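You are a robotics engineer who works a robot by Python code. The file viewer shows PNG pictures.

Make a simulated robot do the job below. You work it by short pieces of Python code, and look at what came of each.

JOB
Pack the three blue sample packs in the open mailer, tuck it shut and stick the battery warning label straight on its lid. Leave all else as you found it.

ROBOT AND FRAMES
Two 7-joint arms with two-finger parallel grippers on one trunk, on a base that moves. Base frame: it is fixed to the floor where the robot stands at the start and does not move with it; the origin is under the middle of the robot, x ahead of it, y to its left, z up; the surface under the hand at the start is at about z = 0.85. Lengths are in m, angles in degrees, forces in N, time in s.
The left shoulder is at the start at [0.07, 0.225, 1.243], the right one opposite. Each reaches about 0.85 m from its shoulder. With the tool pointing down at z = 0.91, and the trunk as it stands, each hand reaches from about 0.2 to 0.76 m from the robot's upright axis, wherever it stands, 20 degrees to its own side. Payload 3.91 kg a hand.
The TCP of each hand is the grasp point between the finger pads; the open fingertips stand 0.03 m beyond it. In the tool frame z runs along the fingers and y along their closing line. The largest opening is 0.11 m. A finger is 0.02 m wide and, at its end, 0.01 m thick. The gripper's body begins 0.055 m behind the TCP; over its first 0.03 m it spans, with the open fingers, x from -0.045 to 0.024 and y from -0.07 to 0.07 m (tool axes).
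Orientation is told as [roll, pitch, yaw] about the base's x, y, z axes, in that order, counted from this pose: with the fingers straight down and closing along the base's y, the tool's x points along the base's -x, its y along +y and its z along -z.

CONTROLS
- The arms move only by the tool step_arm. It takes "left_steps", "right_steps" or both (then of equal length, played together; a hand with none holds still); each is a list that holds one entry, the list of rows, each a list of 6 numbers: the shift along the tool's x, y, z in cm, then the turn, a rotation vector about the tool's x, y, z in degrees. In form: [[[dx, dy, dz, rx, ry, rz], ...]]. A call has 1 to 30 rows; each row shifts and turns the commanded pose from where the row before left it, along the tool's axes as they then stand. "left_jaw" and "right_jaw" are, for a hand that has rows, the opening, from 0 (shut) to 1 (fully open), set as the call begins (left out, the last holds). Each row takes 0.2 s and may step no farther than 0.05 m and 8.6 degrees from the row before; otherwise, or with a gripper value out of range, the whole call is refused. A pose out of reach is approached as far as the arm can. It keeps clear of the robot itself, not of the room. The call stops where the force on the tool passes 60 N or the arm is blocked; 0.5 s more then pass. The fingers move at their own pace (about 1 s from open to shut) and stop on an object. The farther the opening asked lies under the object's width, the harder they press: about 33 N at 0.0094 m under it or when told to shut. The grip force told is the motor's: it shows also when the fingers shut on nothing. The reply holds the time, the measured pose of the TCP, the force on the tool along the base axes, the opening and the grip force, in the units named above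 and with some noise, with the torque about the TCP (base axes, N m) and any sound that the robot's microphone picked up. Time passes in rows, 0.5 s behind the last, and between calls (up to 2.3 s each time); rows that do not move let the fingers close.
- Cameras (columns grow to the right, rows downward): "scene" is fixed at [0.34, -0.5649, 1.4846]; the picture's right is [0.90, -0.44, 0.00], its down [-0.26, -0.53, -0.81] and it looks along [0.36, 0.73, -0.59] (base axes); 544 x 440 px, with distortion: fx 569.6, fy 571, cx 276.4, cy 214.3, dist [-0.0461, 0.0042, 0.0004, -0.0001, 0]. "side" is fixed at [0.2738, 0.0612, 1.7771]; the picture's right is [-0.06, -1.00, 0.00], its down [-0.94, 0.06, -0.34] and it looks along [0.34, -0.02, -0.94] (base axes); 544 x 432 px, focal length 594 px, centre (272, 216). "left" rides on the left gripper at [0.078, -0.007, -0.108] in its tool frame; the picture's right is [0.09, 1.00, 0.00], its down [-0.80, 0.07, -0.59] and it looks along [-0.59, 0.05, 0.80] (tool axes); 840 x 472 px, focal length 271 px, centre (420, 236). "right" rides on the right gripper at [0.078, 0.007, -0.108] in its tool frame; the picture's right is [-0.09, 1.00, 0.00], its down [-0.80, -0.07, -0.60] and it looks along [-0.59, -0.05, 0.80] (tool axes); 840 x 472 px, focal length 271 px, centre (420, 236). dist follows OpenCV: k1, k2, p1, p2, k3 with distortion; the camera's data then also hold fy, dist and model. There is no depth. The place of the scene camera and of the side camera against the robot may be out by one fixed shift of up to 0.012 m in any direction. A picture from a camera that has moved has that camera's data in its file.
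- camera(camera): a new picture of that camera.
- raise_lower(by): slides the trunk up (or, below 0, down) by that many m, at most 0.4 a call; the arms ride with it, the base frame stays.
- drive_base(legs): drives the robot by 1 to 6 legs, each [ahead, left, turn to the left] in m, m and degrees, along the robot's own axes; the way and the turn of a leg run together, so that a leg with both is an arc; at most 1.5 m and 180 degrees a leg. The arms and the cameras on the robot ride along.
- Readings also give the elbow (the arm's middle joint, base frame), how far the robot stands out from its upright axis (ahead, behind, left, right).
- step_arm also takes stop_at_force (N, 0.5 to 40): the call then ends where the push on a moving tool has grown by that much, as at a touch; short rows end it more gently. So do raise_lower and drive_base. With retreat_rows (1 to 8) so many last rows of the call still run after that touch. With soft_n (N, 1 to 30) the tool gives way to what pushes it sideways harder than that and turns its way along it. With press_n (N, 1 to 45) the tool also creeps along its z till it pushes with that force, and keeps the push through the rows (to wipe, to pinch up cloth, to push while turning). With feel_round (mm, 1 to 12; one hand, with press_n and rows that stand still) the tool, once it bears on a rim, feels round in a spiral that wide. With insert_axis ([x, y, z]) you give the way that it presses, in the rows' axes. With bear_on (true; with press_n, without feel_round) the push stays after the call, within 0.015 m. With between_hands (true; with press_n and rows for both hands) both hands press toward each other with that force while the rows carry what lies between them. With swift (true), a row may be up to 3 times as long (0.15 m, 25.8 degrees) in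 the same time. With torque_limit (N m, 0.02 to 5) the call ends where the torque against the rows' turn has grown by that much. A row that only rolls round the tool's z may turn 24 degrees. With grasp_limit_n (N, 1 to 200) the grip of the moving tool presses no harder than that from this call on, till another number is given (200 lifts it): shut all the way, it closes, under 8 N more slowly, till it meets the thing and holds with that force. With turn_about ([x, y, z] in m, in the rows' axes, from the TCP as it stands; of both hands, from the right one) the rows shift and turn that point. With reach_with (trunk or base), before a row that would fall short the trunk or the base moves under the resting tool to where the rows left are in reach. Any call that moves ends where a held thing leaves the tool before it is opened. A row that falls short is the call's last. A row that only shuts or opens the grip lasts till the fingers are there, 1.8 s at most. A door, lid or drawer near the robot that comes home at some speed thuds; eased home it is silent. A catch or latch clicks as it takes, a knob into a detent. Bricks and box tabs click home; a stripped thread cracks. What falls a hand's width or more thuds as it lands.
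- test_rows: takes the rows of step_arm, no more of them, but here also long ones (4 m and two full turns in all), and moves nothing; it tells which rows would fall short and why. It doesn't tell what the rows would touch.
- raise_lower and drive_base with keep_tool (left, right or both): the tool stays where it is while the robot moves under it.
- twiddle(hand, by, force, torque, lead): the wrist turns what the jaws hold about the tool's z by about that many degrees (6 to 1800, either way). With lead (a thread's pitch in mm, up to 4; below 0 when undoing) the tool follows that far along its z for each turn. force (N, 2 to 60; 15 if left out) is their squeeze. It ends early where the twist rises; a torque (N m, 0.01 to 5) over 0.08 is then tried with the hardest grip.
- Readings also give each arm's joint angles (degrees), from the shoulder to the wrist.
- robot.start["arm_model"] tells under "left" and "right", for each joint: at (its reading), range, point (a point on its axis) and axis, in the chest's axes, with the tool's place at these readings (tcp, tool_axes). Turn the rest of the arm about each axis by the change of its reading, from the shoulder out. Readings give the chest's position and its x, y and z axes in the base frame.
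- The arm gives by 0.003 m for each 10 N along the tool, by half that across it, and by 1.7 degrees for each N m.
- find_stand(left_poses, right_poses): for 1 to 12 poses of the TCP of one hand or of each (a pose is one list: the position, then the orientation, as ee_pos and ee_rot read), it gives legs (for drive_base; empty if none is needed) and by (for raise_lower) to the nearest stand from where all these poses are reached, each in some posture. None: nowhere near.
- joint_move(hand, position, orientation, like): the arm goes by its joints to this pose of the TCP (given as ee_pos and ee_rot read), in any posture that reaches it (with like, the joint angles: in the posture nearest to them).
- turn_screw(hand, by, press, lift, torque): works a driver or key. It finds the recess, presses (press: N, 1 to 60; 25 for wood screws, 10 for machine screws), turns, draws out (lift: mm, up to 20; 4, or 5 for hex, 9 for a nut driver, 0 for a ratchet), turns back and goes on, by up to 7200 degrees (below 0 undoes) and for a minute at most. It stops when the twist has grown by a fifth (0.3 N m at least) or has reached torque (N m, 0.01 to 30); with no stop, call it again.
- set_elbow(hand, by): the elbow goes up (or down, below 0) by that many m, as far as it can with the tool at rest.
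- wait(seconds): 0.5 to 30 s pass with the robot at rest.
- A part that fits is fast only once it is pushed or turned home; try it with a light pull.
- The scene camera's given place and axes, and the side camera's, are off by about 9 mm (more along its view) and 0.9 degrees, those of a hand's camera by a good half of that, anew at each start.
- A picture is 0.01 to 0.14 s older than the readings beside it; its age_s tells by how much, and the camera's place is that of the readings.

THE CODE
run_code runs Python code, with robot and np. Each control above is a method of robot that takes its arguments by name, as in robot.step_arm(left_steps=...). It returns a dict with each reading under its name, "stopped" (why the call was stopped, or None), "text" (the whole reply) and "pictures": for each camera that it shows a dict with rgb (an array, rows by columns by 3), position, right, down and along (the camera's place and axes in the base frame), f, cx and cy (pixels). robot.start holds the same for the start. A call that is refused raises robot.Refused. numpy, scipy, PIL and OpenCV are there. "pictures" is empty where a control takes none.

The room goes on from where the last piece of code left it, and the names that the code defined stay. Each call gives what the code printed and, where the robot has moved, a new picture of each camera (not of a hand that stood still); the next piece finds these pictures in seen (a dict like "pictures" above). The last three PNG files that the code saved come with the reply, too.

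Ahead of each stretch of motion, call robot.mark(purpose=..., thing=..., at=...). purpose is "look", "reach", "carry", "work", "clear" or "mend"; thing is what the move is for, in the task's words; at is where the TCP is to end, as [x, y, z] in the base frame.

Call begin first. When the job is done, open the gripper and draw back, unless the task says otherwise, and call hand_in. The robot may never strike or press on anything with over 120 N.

Request:
begin()

```text
The code runs in /workdir/runs/start0.
t: 0.0
left_ee_pos: [0.3861, 0.3422, 1.0601]
left_ee_rot: [-0.1, 0.0, 0.0]
left_contact_force: [0.7, 0.5, 0.4]
left_ft_torque: [-0.02, 0.02, 0.0]
left_opening: 0.1102
left_finger_force: 0.1
left_joint angles: [-17.4, 120.1, 19.8, 122.9, -73.4, 23.5, 136.2]
left_elbow: [0.1334, 0.4809, 1.3856]
right_ee_pos: [0.3726, 0.0366, 1.0351]
right_ee_rot: [-0.2, 0.1, 0.0]
right_contact_force: [-0.5, 0.0, -0.5]
right_ft_torque: [0.02, 0.0, -0.03]
right_opening: 0.1102
right_finger_force: 0.0
right_joint angles: [109.7, 8.7, -98.1, 106.5, -79.5, 17.1, -171.9]
right_elbow: [0.3548, -0.251, 1.3412]
trunk travel left (down, up): [-0.738, 0.202]
robot x, y, heading: [-0.001, -0.0005, 0.1]
stands out: [0.439, 0.265, 0.565, 0.308]
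chest position: [0.0048, 0.0026, 1.2426]
chest axes: [[1.0, 0.0, -0.0035], [0.0, 1.0, -0.0017], [0.0035, 0.0017, 1.0]]
at 0 s; pictures: scene, right, left, side
```

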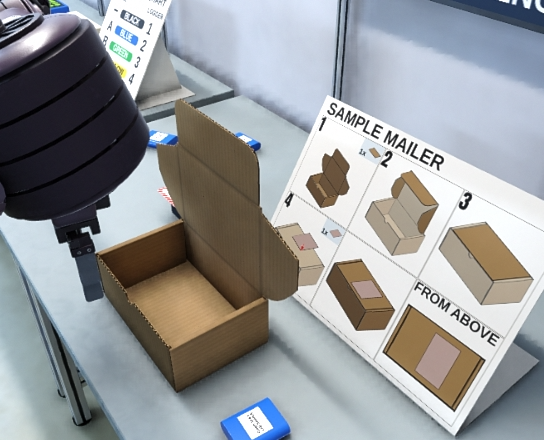

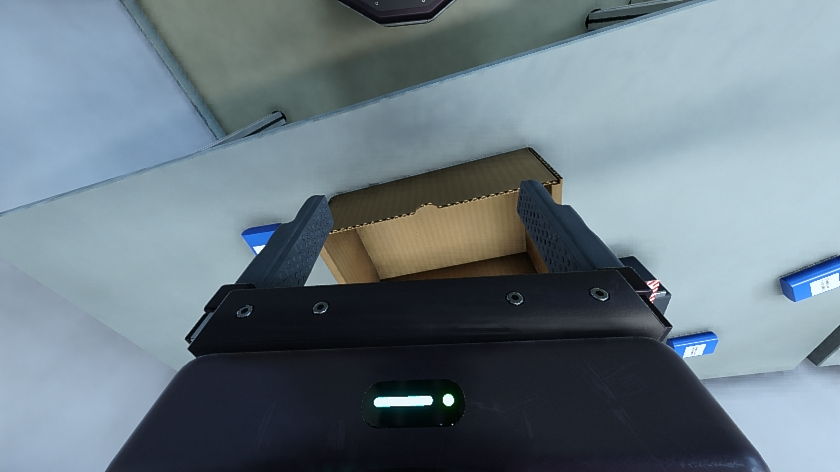

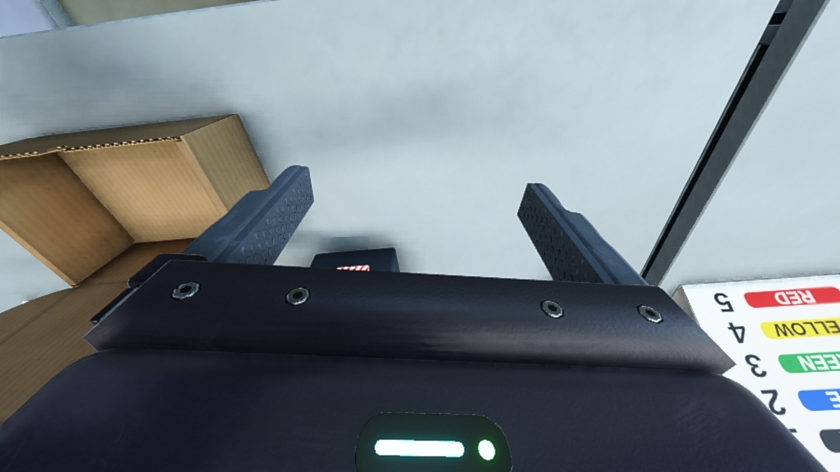

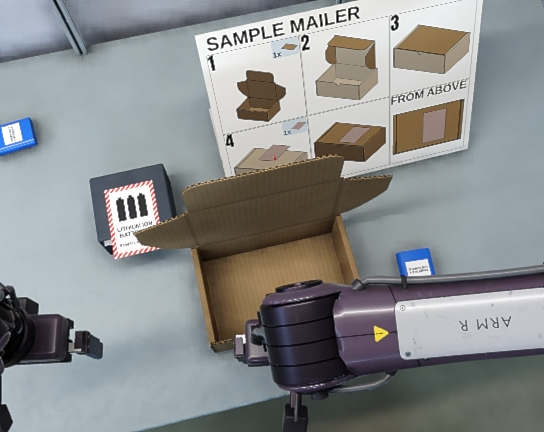

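```python
from PIL import Image
import cv2
S=robot.start
print(S.keys())
for k,p in S['pictures'].items():
    print(k,{a:(b if a!='rgb' else b.shape) for a,b in p.items()})
def up(p,name,box=None,s=3):
    im=Image.fromarray(p['rgb'] if isinstance(p,dict) else p)
    if box: im=im.crop(box)
    im=im.resize((int(im.width*s),int(im.height*s)),Image.LANCZOS); im.save(name)
up(S['pictures']['scene'],'a.png',s=3)
up(S['pictures']['side'],'b.png',s=3)
print(S['arm_model'])
```

```text
dict_keys(['stopped', 'text', 't', 'left_ee_pos', 'left_ee_rot', 'left_contact_force', 'left_ft_torque', 'left_opening', 'left_finger_force', 'left_joint angles', 'left_elbow', 'right_ee_pos', 'right_ee_rot', 'right_contact_force', 'right_ft_torque', 'right_opening', 'right_finger_force', 'right_joint angles', 'right_elbow', 'trunk travel left (down, up)', 'robot x, y, heading', 'stands out', 'chest position', 'chest axes', 'pictures', 'arm_model'])
scene {'position': array([ 0.34  , -0.5649,  1.4846]), 'right': array([ 0.8978, -0.4405,  0.    ]), 'down': array([-0.2586, -0.5272, -0.8095]), 'along': array([ 0.3565,  0.7267, -0.5872]), 'f': 569.6, 'cx': 276.4, 'cy': 214.3, 'fy': 571.0, 'dist': array([-0.0461,  0.0042,  0.0004, -0.0001,  0.    ]), 'model': 'radial', 'age_s': 0.041, 'rgb': (440, 544, 3)}
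right {'position': array([0.2959, 0.0436, 1.1432]), 'right': array([ 0.0881,  0.9961, -0.0011]), 'down': array([ 0.8009, -0.0702,  0.5946]), 'along': array([ 0.5922, -0.0534, -0.804 ]), 'f': 270.8, 'cx': 420.0, 'cy': 236.0, 'age_s': 0.039, 'rgb': (472, 840, 3)}
left {'position': array([0.3092, 0.3347, 1.1675]), 'right': array([-8.750e-02,  9.961e-01, -6.000e-04]), 'down': array([0.802 , 0.0708, 0.5932]), 'along': array([ 0.5909,  0.0514, -0.8051]), 'f': 270.8, 'cx': 420.0, 'cy': 236.0, 'age_s': 0.044, 'rgb': (472, 840, 3)}
side {'position': array([0.2738, 0.0612, 1.7771]), 'right': array([-0.0615, -0.9981,  0.    ]), 'down': array([-0.9402,  0.0579, -0.3356]), 'along': array([ 0.335 , -0.0206, -0.942 ]), 'f': 593.5, 'cx': 272.0, 'cy': 216.0, 'age_s': 0.041, 'rgb': (432, 544, 3)}
{'left': {'at': [-17.42, 120.07, 19.84, 122.89, -73.39, 23.48, 136.2], 'range': [[-66.0, 170.0], [-23.0, 147.0], [-147.0, 147.0], [2.0, 144.0], [-84.0, 84.0], [-115.0, 115.0], [-172.0, 172.0]], 'point': [[0.0656, 0.1528, 0.0007], [0.0656, 0.2228, 0.0008], [0.0789, 0.3006, 0.044], [0.1298, 0.4788, 0.1449], [0.3559, 0.317, 0.0791], [0.3779, 0.3379, 0.0105], [0.3782, 0.338, -0.0445]], 'axis': [[0.0, -1.0, -0.0017], [0.9552, 0.0005, -0.296], [-0.1483, -0.8646, -0.4801], [0.0832, 0.4728, -0.8772], [-0.6596, -0.6337, -0.4042], [-0.692, 0.7219, -0.0024], [-0.0062, -0.0026, 1.0]], 'slides': [False, False, False, False, False, False, False], 'tcp': [0.3791, 0.3383, -0.1795], 'tool_axes': [[-1.0, 0.0002, -0.0062], [0.0002, 1.0, 0.0026], [0.0062, 0.0026, -1.0]]}, 'right': {'at': [109.7, 8.67, -98.07, 106.53, -79.53, 17.08, -171.93], 'range': [[-66.0, 170.0], [-23.0, 147.0], [-147.0, 147.0], [2.0, 144.0], [-84.0, 84.0], [-115.0, 115.0], [-172.0, 172.0]], 'point': [[0.0656, -0.1572, 0.0002], [0.0656, -0.2272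, 0.0], [0.1493, -0.2408, 0.0303], [0.3482, -0.253, 0.0993], [0.3432, 0.0294, 0.0564], [0.3654, 0.0327, -0.0152], [0.3657, 0.0328, -0.0702]], 'axis': [[0.0, -1.0, -0.0017], [0.3404, 0.0016, -0.9403], [0.9295, -0.1513, 0.3363], [-0.3172, 0.1371, 0.9384], [0.9446, 0.1334, 0.2998], [-0.1403, 0.9901, 0.0016], [0.0062, 0.0025, -1.0]], 'slides': [False, False, False, False, False, False, False], 'tcp': [0.3666, 0.0332, -0.2052], 'tool_axes': [[-1.0, 0.0, -0.0062], [0.0, 1.0, 0.0025], [0.0062, 0.0025, -1.0]]}}
at 0 s; pictures: a.png, b.png
```

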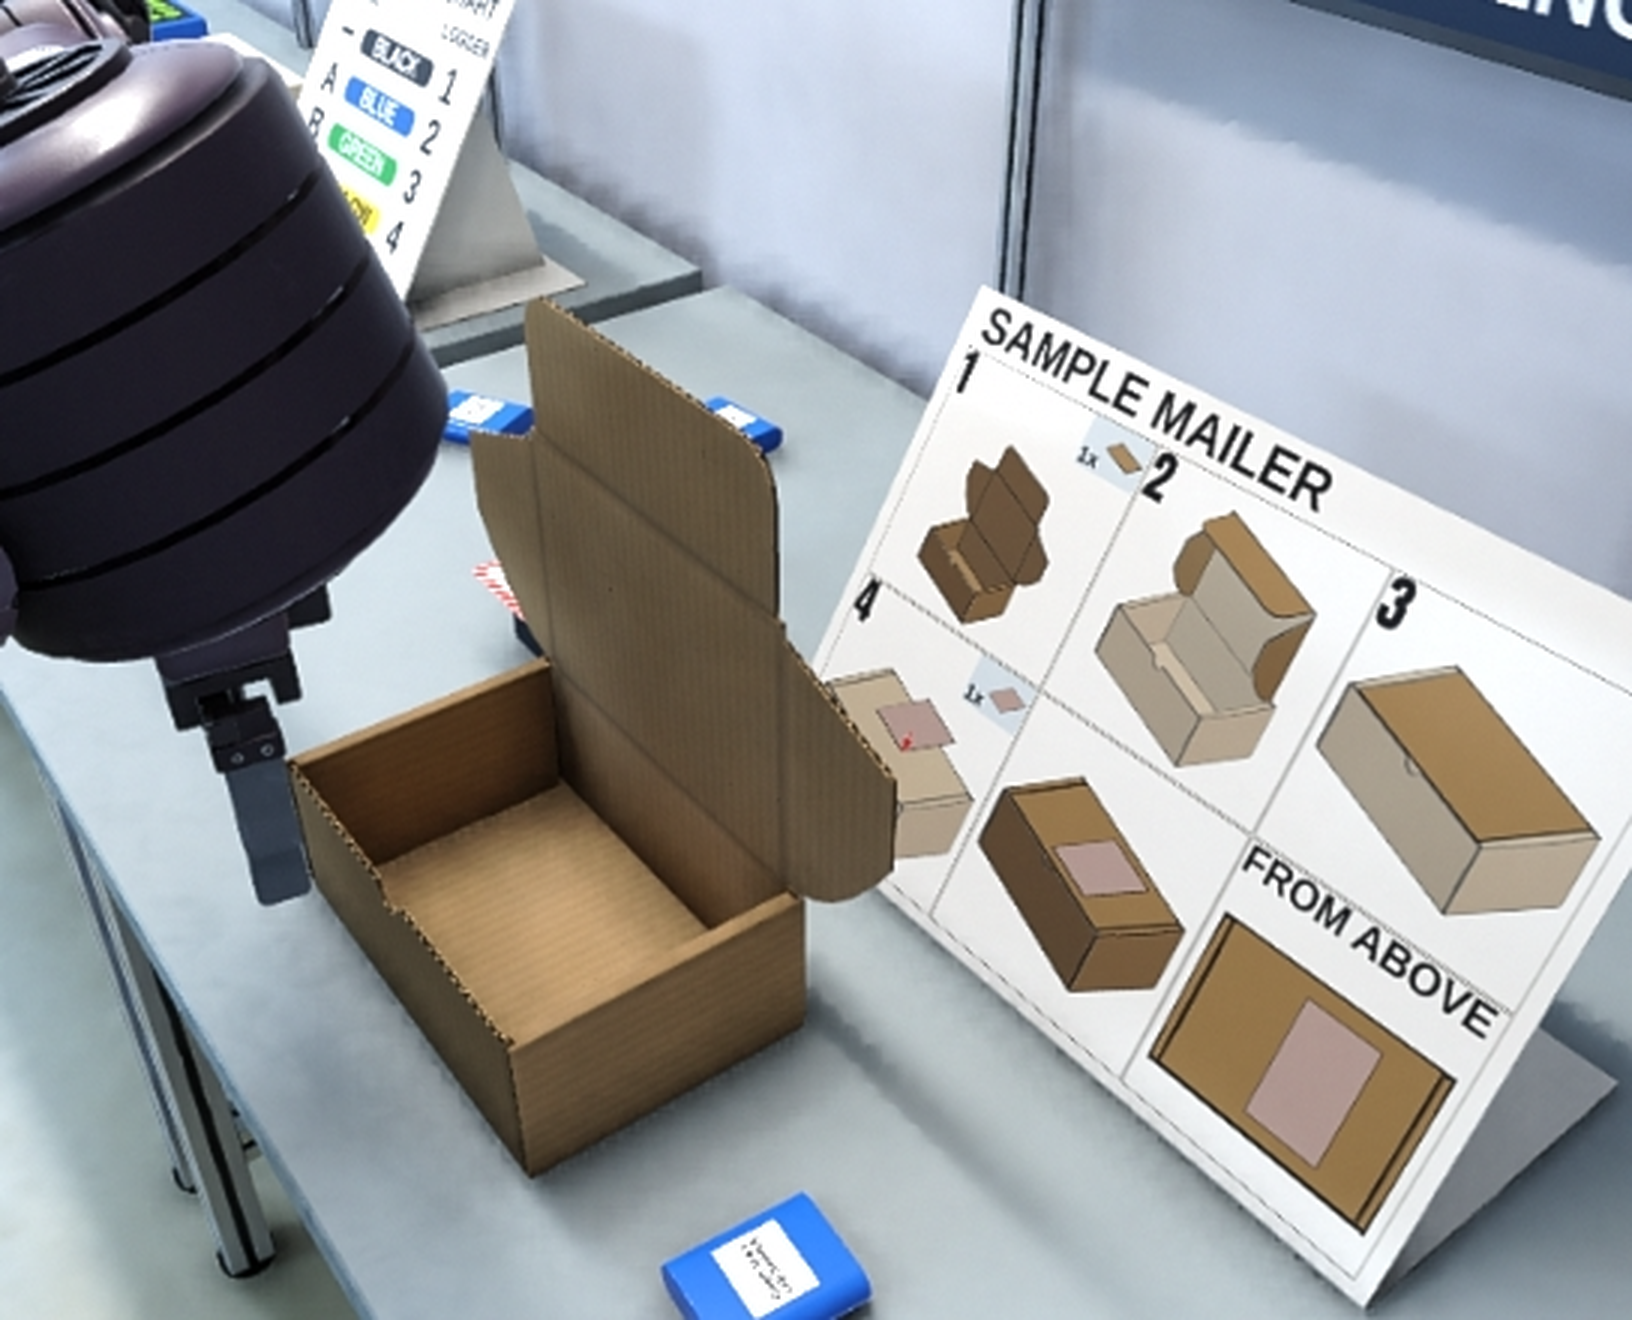

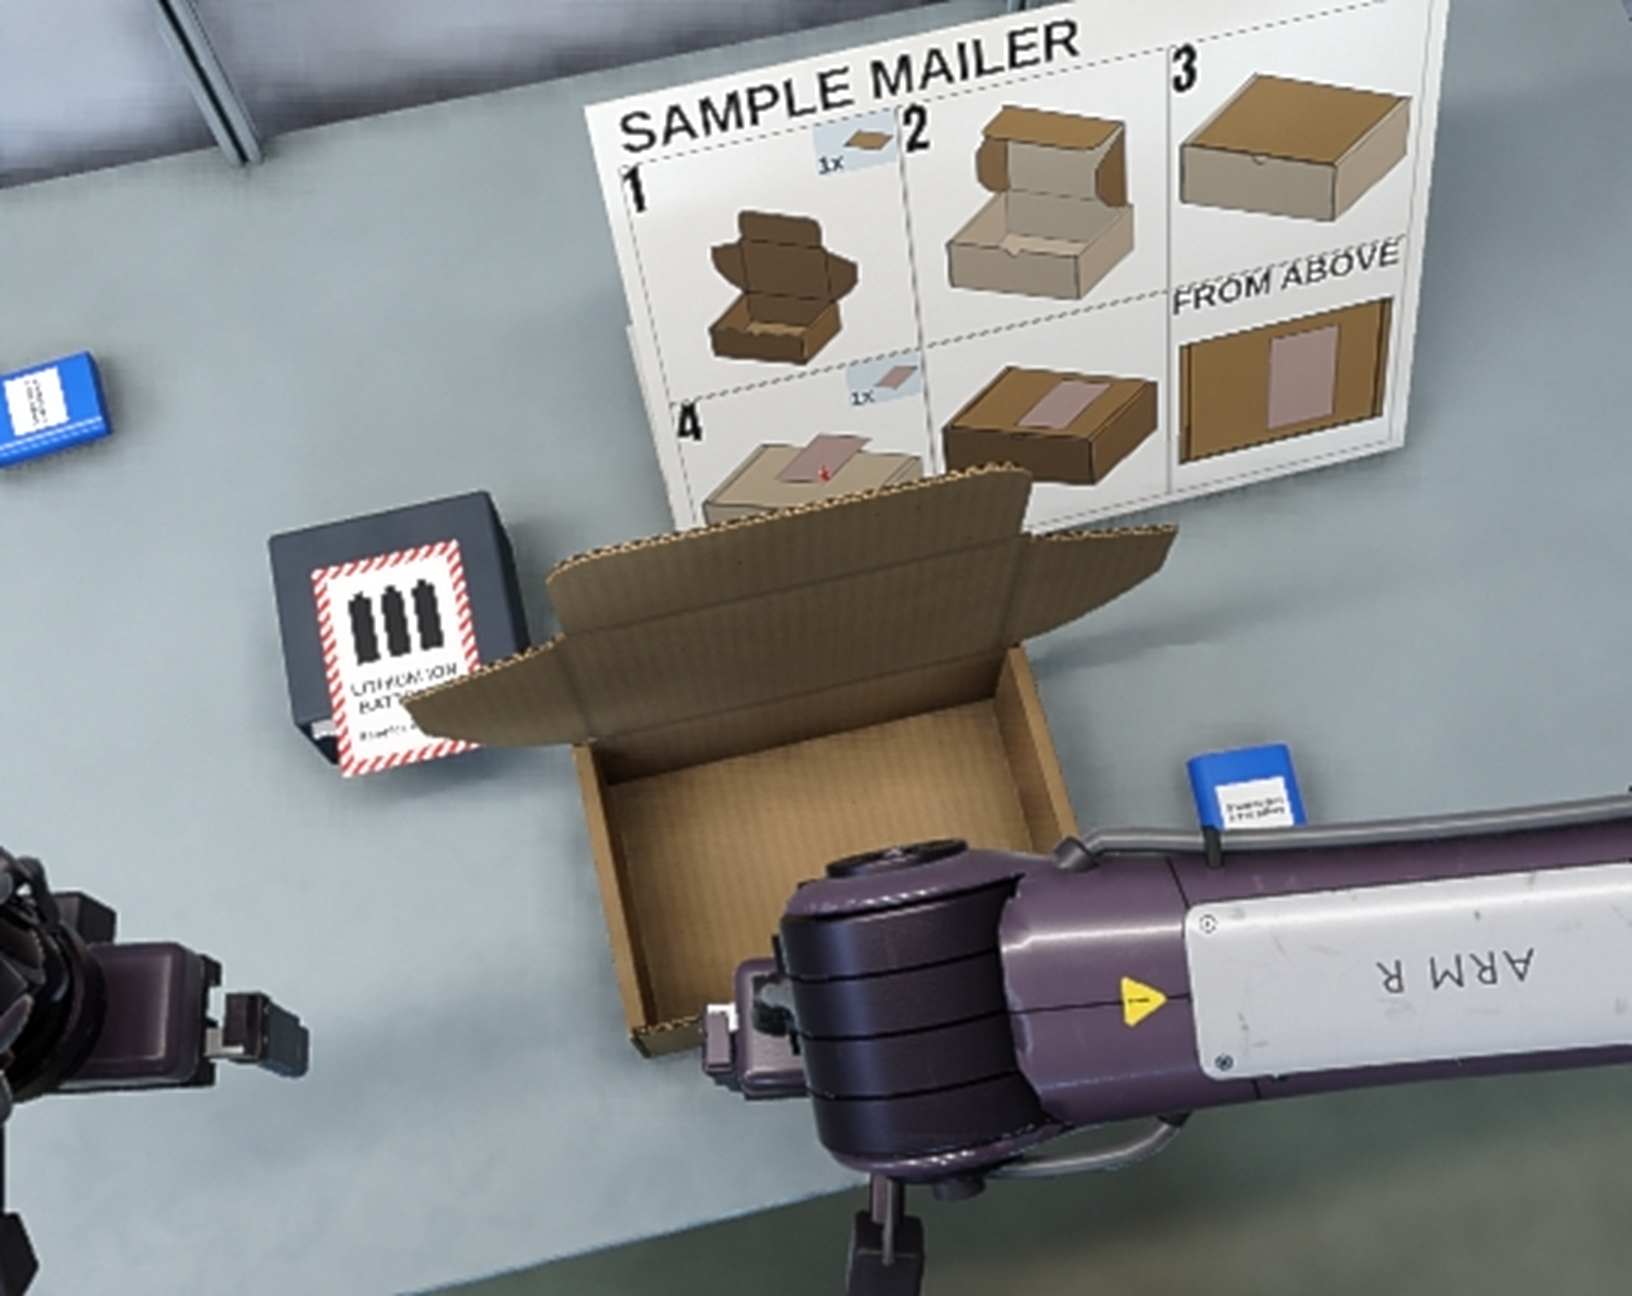

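```python
def grab(cam,n=6):
    ps=[robot.camera(camera=cam) for _ in range(n)]
    ps=[p['pictures'][cam] for p in ps]
    q=dict(ps[-1]); q['rgb']=np.mean([p['rgb'].astype(float) for p in ps],0).round().astype(np.uint8)
    return q
r=robot.camera(camera='side'); print(r['text'])
P0={c:grab(c) for c in ['scene','side','left','right']}
r=robot.camera(camera='side'); print(r['text'])
up(P0['side'],'a.png',(180,0,500,190),5)
up(P0['scene'],'b.png',(260,80,544,440),4)
up(P0['right'],'c.png',None,2)
```

```text
taken
taken
at 0 s; pictures: a.png, b.png, c.png
```

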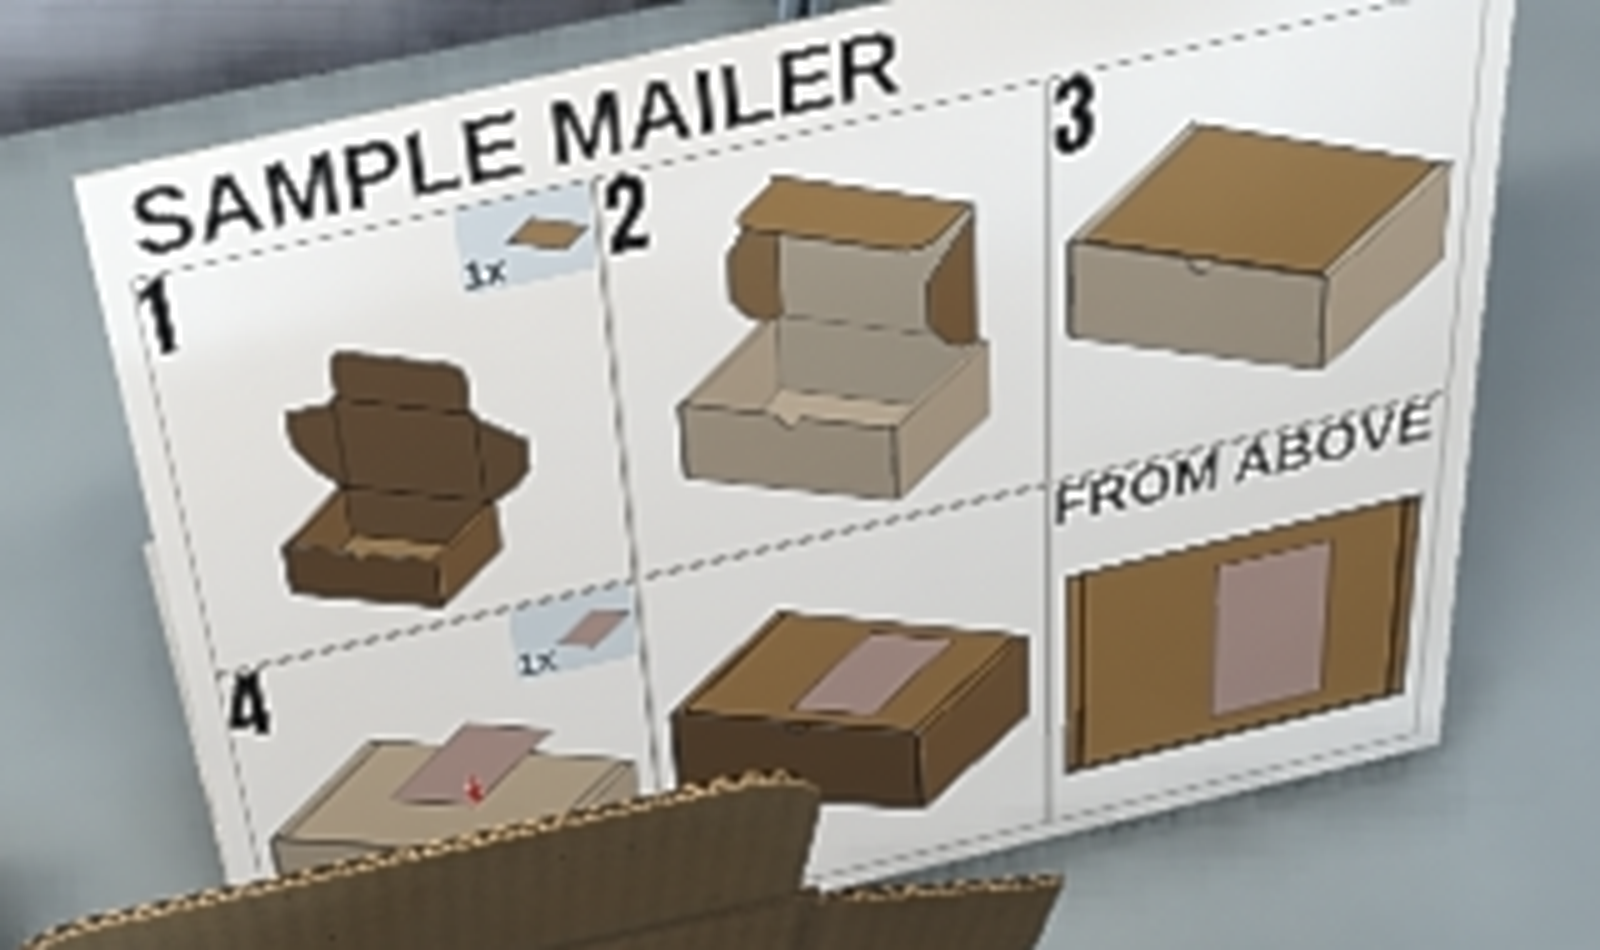

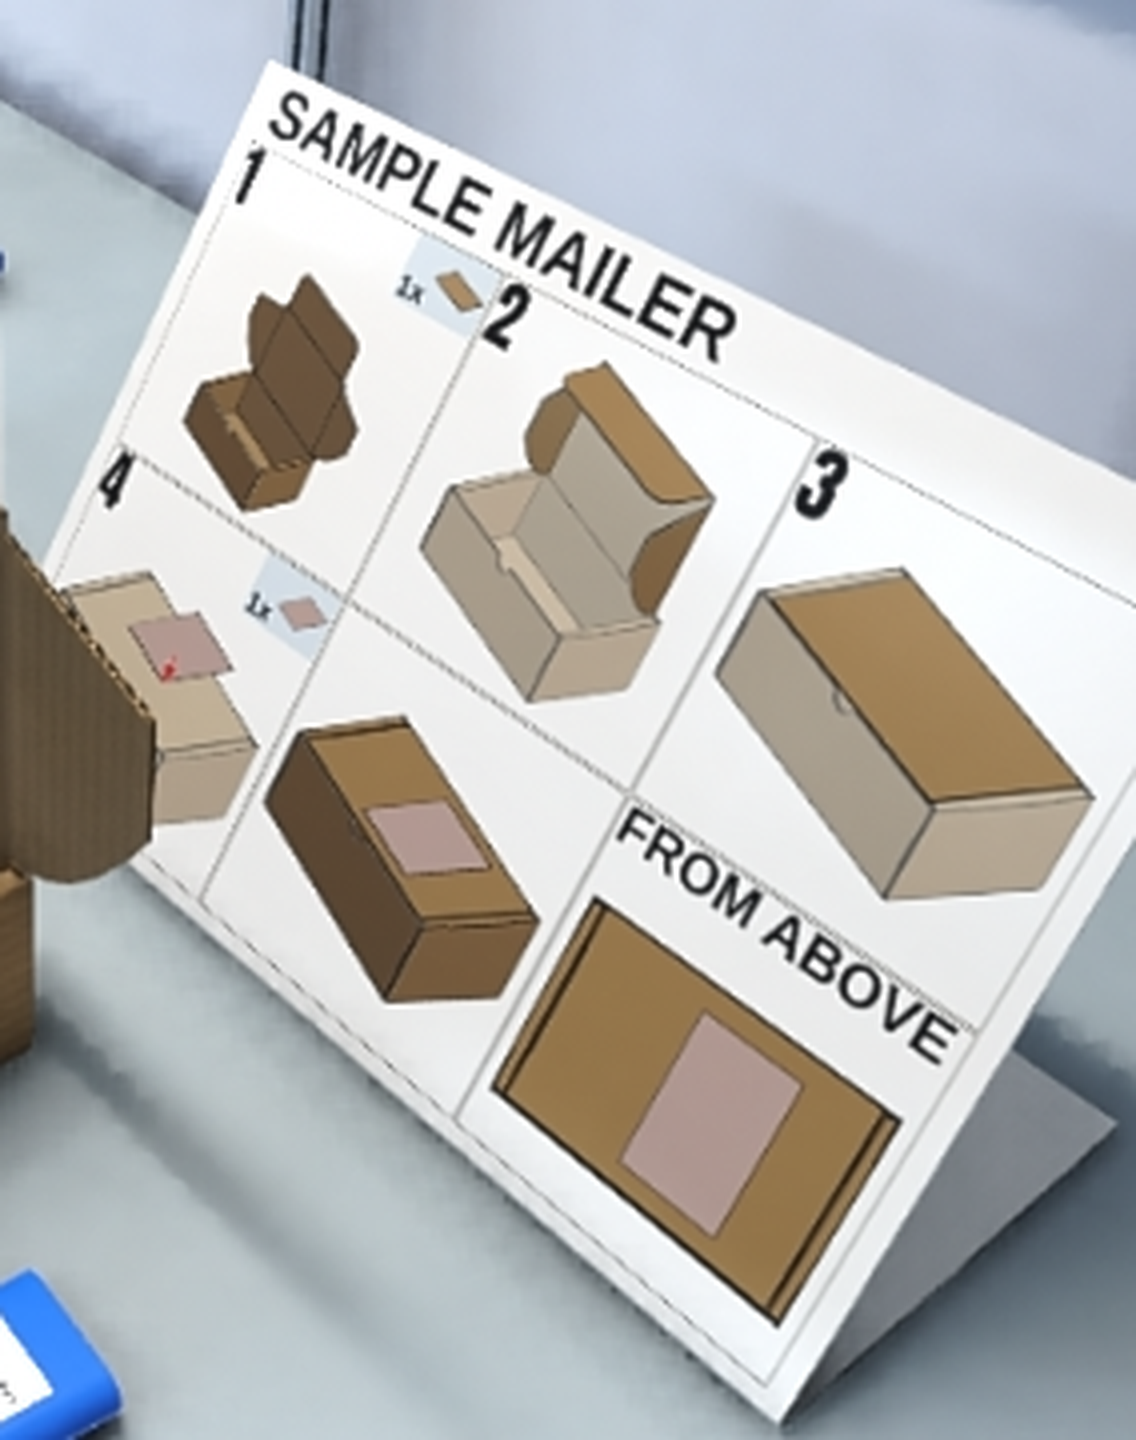

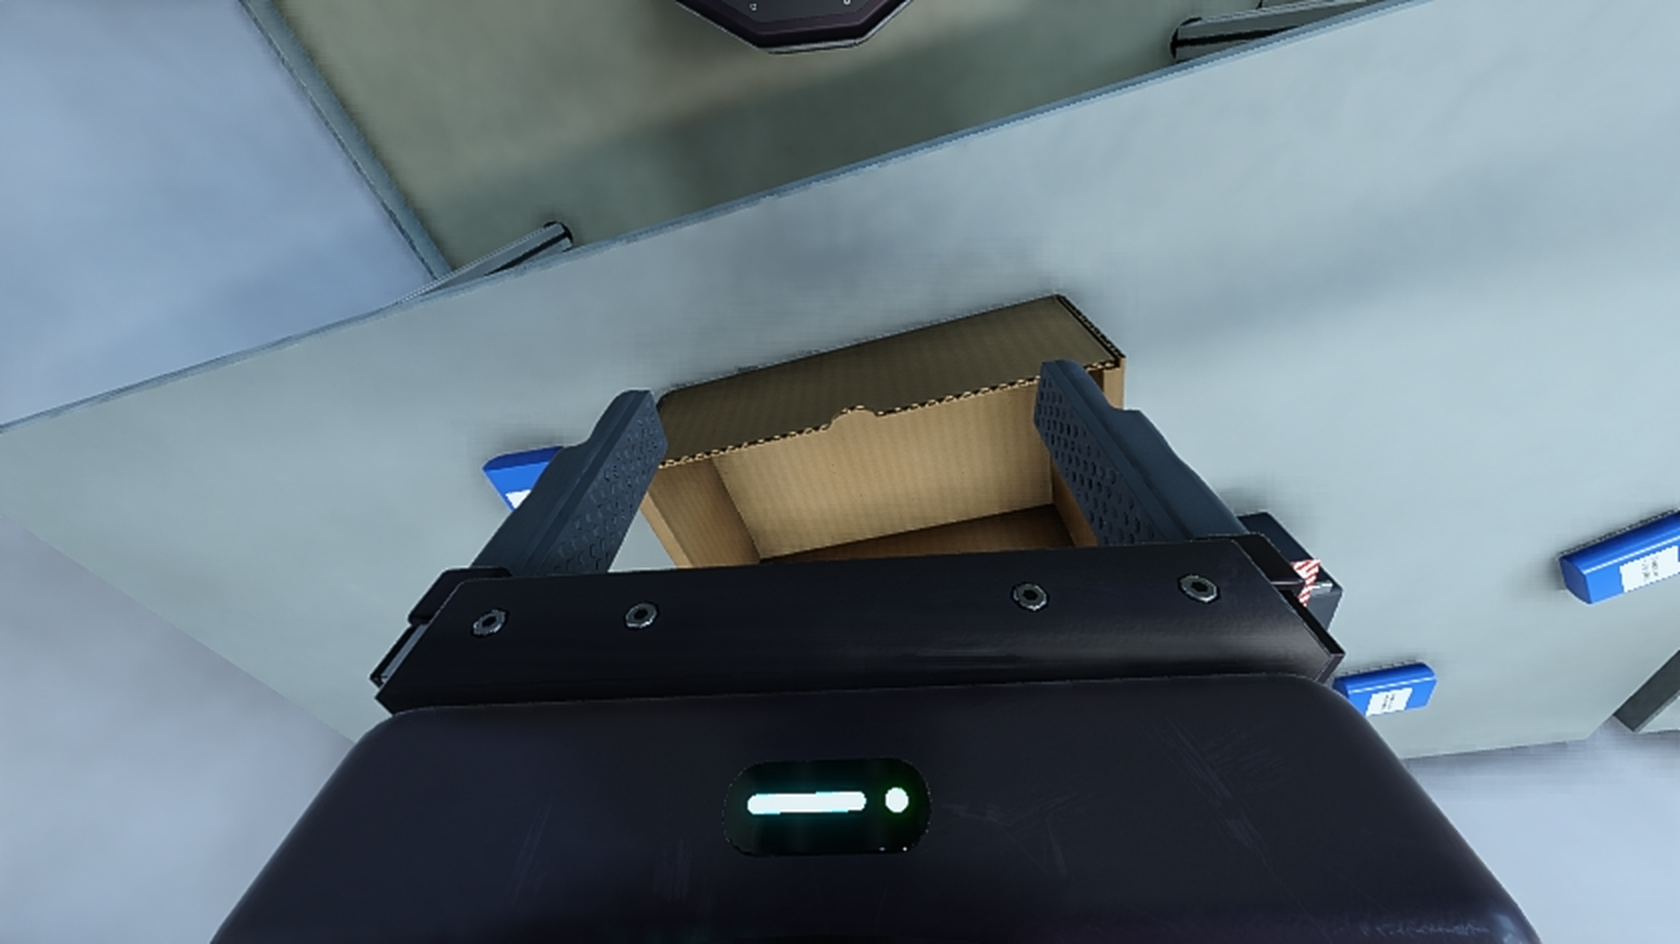

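```python
from PIL import ImageDraw
from scipy.spatial.transform import Rotation as Rot, Slerp
from scipy.optimize import least_squares
def zoom(p,name,box,s=6,pts=None,lines=None,gamma=1.0,tick=10):
    a=p['rgb'] if isinstance(p,dict) else p
    if gamma!=1: a=(255*(a/255.)**gamma).astype(np.uint8)
    im=Image.fromarray(a).crop(box); im=im.resize((int(im.width*s),int(im.height*s)),Image.BICUBIC)
    d=ImageDraw.Draw(im)
    for u in range((box[0]//tick+1)*tick,box[2],tick):
        x=(u-box[0])*s; d.line([(x,0),(x,8)],fill=(255,255,0)); d.text((x+2,8),str(u),fill=(255,0,0))
    for v in range((box[1]//tick+1)*tick,box[3],tick):
        y=(v-box[1])*s; d.line([(0,y),(8,y)],fill=(255,255,0)); d.text((10,y-5),str(v),fill=(255,0,0))
    T=lambda q:((q[0]-box[0])*s,(q[1]-box[1])*s)
    for q in (pts if pts is not None else []):
        x,y=T(q); d.ellipse([x-3,y-3,x+3,y+3],outline=(255,0,0))
    for L in (lines or []):
        d.line([T(q) for q in L],fill=(0,255,0),width=1)
    im.save(name)
zoom(P0['scene'],'a.png',(80,80,320,440),4,gamma=.8)
zoom(P0['side'],'b.png',(70,140,450,380),4,gamma=.8)
zoom(P0['left'],'c.png',(0,80,420,330),4,gamma=.8)
```

```text
at 0 s; pictures: a.png, b.png, c.png
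```

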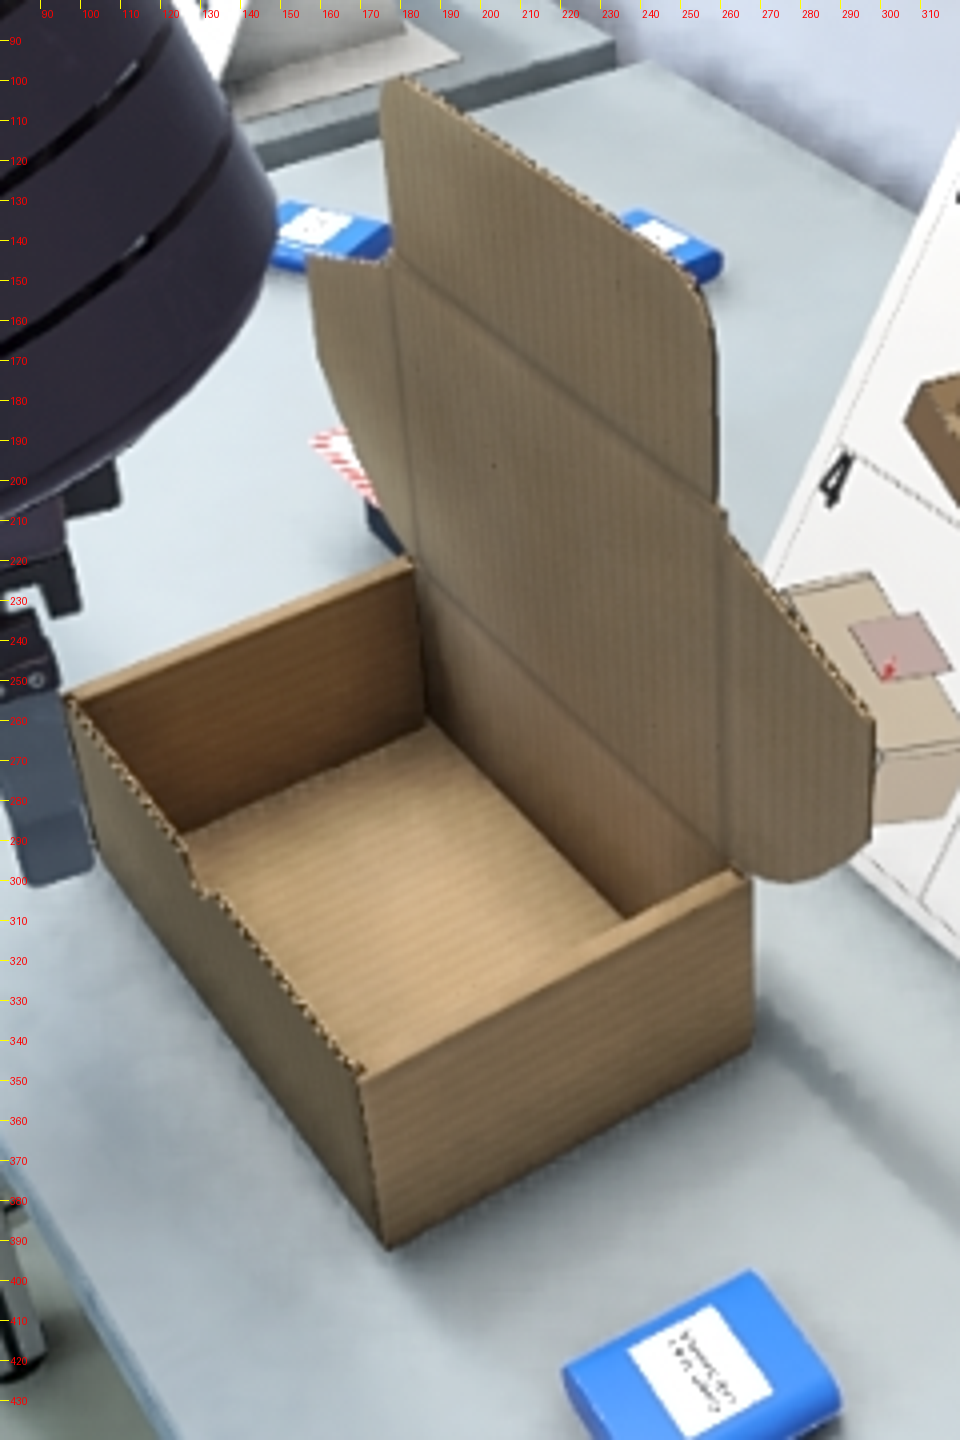

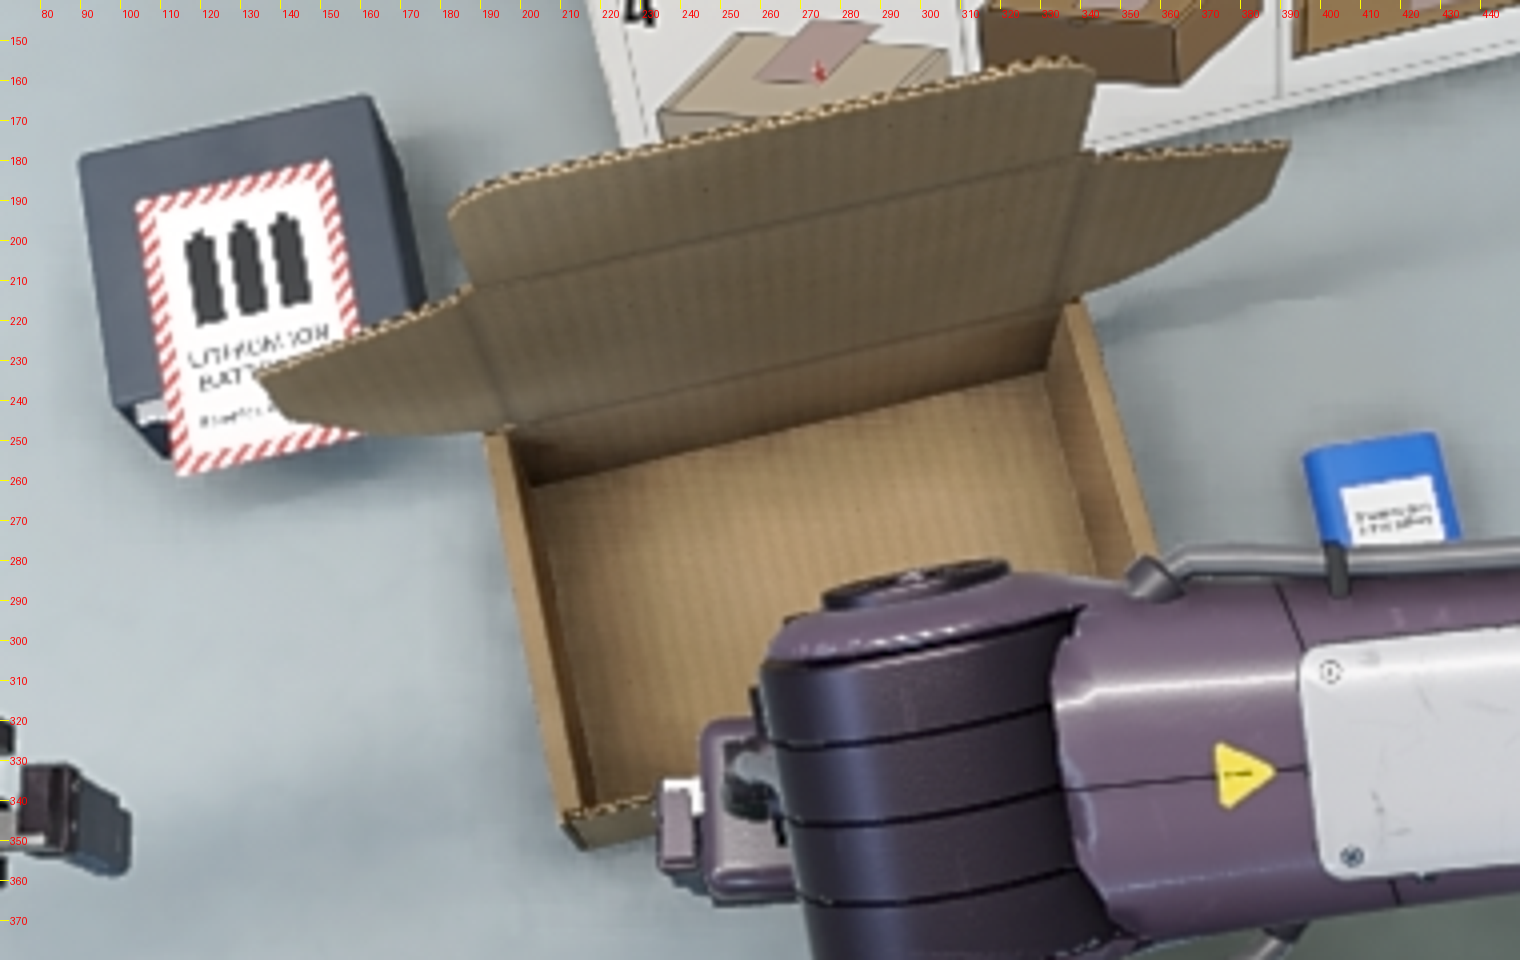

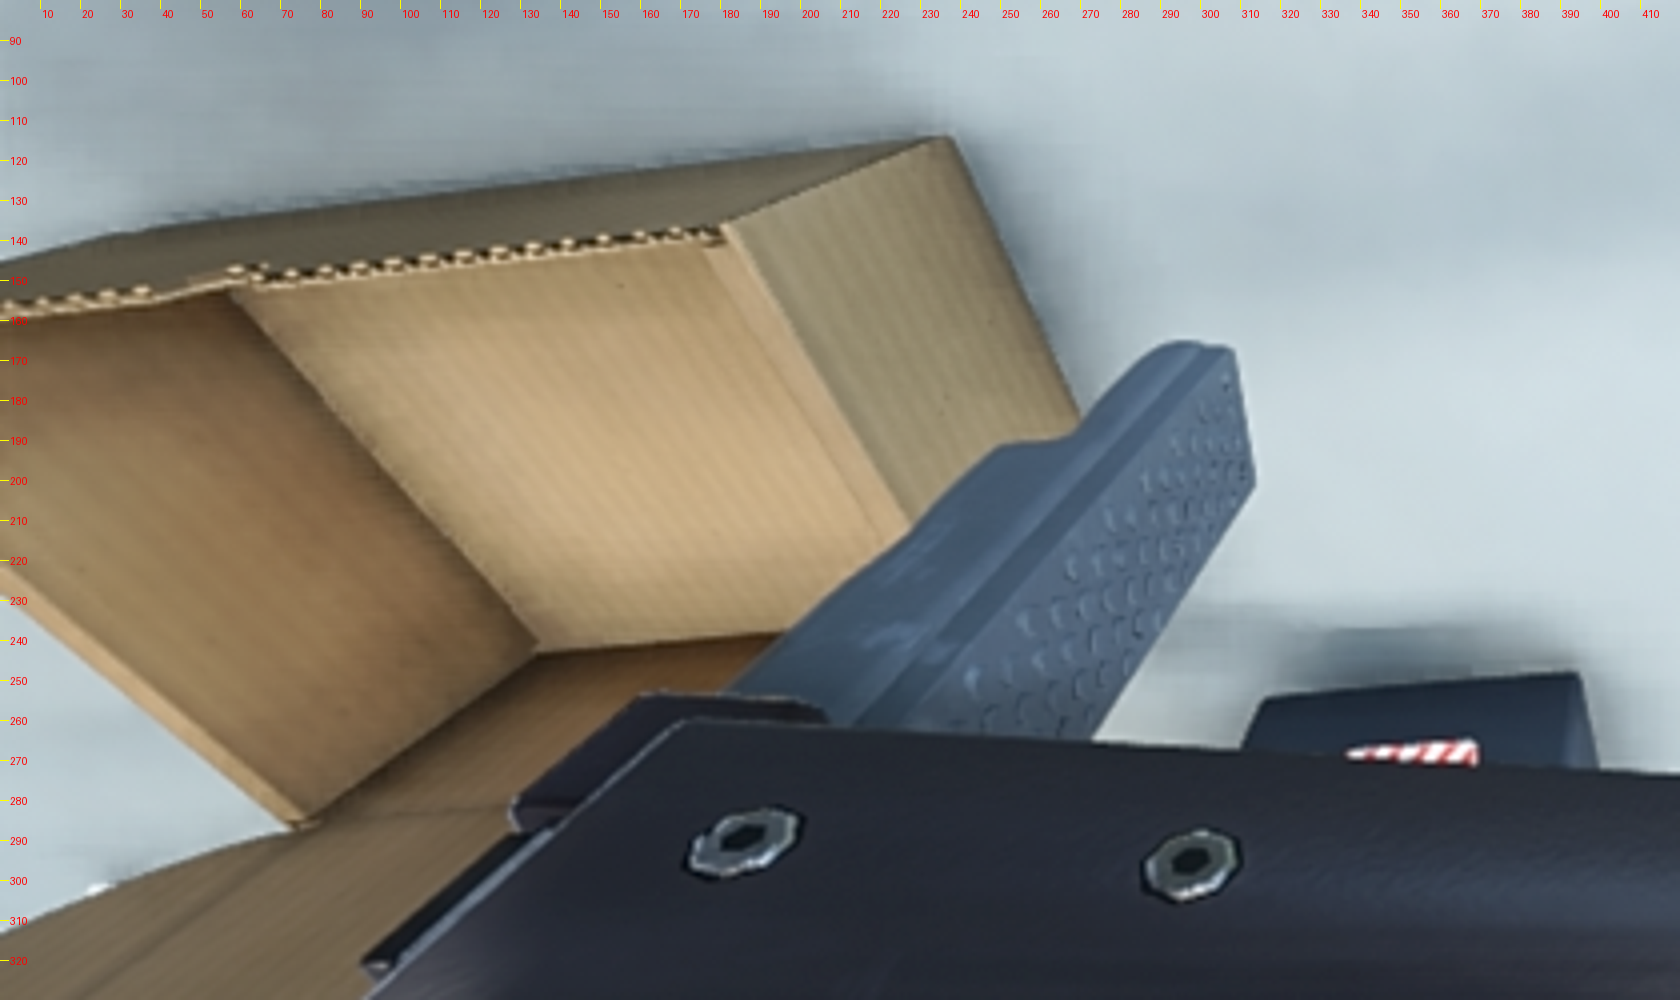

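```python
zoom(P0['right'],'a.png',(230,130,600,320),4,gamma=.8)
zoom(P0['right'],'b.png',(600,230,840,390),6,gamma=.8)
def basis(p): 
    B=np.array([p['right'],p['down'],p['along']]).T
    u,_,vt=np.linalg.svd(B); return u@vt
def proj(p,X):
    X=np.atleast_2d(X); c=(X-p['position'])@basis(p); x=c[:,0]/c[:,2]; y=c[:,1]/c[:,2]
    if 'dist' in p:
        k1,k2,p1,p2,k3=p['dist']; r2=x*x+y*y; f=1+k1*r2+k2*r2**2
        x,y=x*f+2*p1*x*y+p2*(r2+2*x*x), y*f+p1*(r2+2*y*y)+2*p2*x*y
    return np.c_[p['f']*x+p['cx'],p.get('fy',p['f'])*y+p['cy']]
def ray(p,uv):
    x=(uv[0]-p['cx'])/p['f']; y=(uv[1]-p['cy'])/p.get('fy',p['f'])
    if 'dist' in p:
        x,y=cv2.undistortPoints(np.array([[[x,y]]],float),np.eye(3),p['dist']).ravel()
    d=basis(p)@np.array([x,y,1]); return d/np.linalg.norm(d)
def onz(p,uv,z):
    d=ray(p,uv); return p['position']+d*(z-p['position'][2])/d[2]
def tri(obs):
    A=np.zeros((3,3));b=np.zeros(3)
    for p,uv in obs:
        d=ray(p,uv);M=np.eye(3)-np.outer(d,d);A+=M;b+=M@p['position']
    X=np.linalg.solve(A,b)
    return X,[np.round(proj(p,X)[0]-uv,1) for p,uv in obs]
np.set_printoptions(precision=4,suppress=True,linewidth=160)
OB={'FLt':dict(scene=(95.5,253.5),side=(209.5,345.5),left=(181,135.7),right=(562.5,178)),
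'FLb':dict(side=(215.5,352.3),left=(236.5,113.7),right=(530,147)),
'FRt':dict(scene=(170.5,350.5)),
'FRb':dict(scene=(177,392.3),left=(28,138.5)),
'BRt':dict(scene=(267.5,299.5),side=(340.5,215),left=(73,287)),
'BLt':dict(side=(190.7,248.3),scene=(181,218.5)),
'BRi':dict(side=(331.3,232.3),left=(134.5,243),right=(381,279.5)),
'BLi':dict(side=(202.5,261.5),scene=(187,260.5),right=(526.5,252)),
'wL':dict(scene=(157,143.5),side=(133.5,233.5)),
'wR':dict(scene=(298.5,260),side=(392.3,175.5)),
'lidL':dict(scene=(177,145),side=(186,213)),
'lidR':dict(scene=(261,208),side=(342,177.5)),
'lab':dict(scene=(157,188),side=(114.3,258.7),left=(369,265)),
'cardTL':dict(scene=(327.5,94.7),side=(195,35.5)),
'cardBR':dict(scene=(455,436),side=(468,148.5)),
}
for k,o in OB.items():
    if len(o)>1: print(k,*tri([(P0[c],uv) for c,uv in o.items()]))
```

```text
FLt [0.3892 0.1437 0.9411] [array([ 2.5, -3.4]), array([-1.9, -2.2]), array([-3.9, -2.8]), array([-4.6, -8.9])]
FLb [0.3914 0.145  0.8635] [array([-3.5, -3.5]), array([-3.7,  0.2]), array([-2.3, -6.1])]
FRb [ 0.4326 -0.09    0.8615] [array([ 3.4, -2.3]), array([-2.9, -5. ])]
BRt [ 0.5751 -0.0582  0.9405] [array([-0., -2.]), array([-1.5, -5.3]), array([-4.1, -7.9])]
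BLt [0.5275 0.165  0.9413] [array([0. , 0.4]), array([ 0.3, -0.2])]
BRi [ 0.5698 -0.0436  0.8684] [array([-5.7, -3.5]), array([-2.8, -3.5]), array([-4.6, -0.1])]
BLi [0.5286 0.1566 0.8676] [array([-0.5, -0.5]), array([ 0.8, -4.2]), array([-4.3, -4.8])]
wL [0.5188 0.2245 1.0507] [array([ 0.2, -0.1]), array([0. , 0.3])]
wR [ 0.5841 -0.1194  1.0483] [array([-2.5,  1.5]), array([ 0.2, -2.6])]
lidL [0.5315 0.1529 1.0806] [array([ 0.3, -0.2]), array([0. , 0.4])]
lidR [ 0.5707 -0.0467  1.0812] [array([-1.9,  1.1]), array([ 0.1, -2.1])]
lab [0.5246 0.2871 0.9297] [array([ 1.6, -0.6]), array([-5.2, -1. ]), array([-5.6, -4.7])]
cardTL [0.7683 0.1325 1.1192] [array([-0.8,  0.6]), array([ 0.1, -1.2])]
cardBR [ 0.7072 -0.3026  0.8595] [array([-3.5,  2. ]), array([ 0.4, -2.9])]
at 0 s; pictures: a.png, b.png
```

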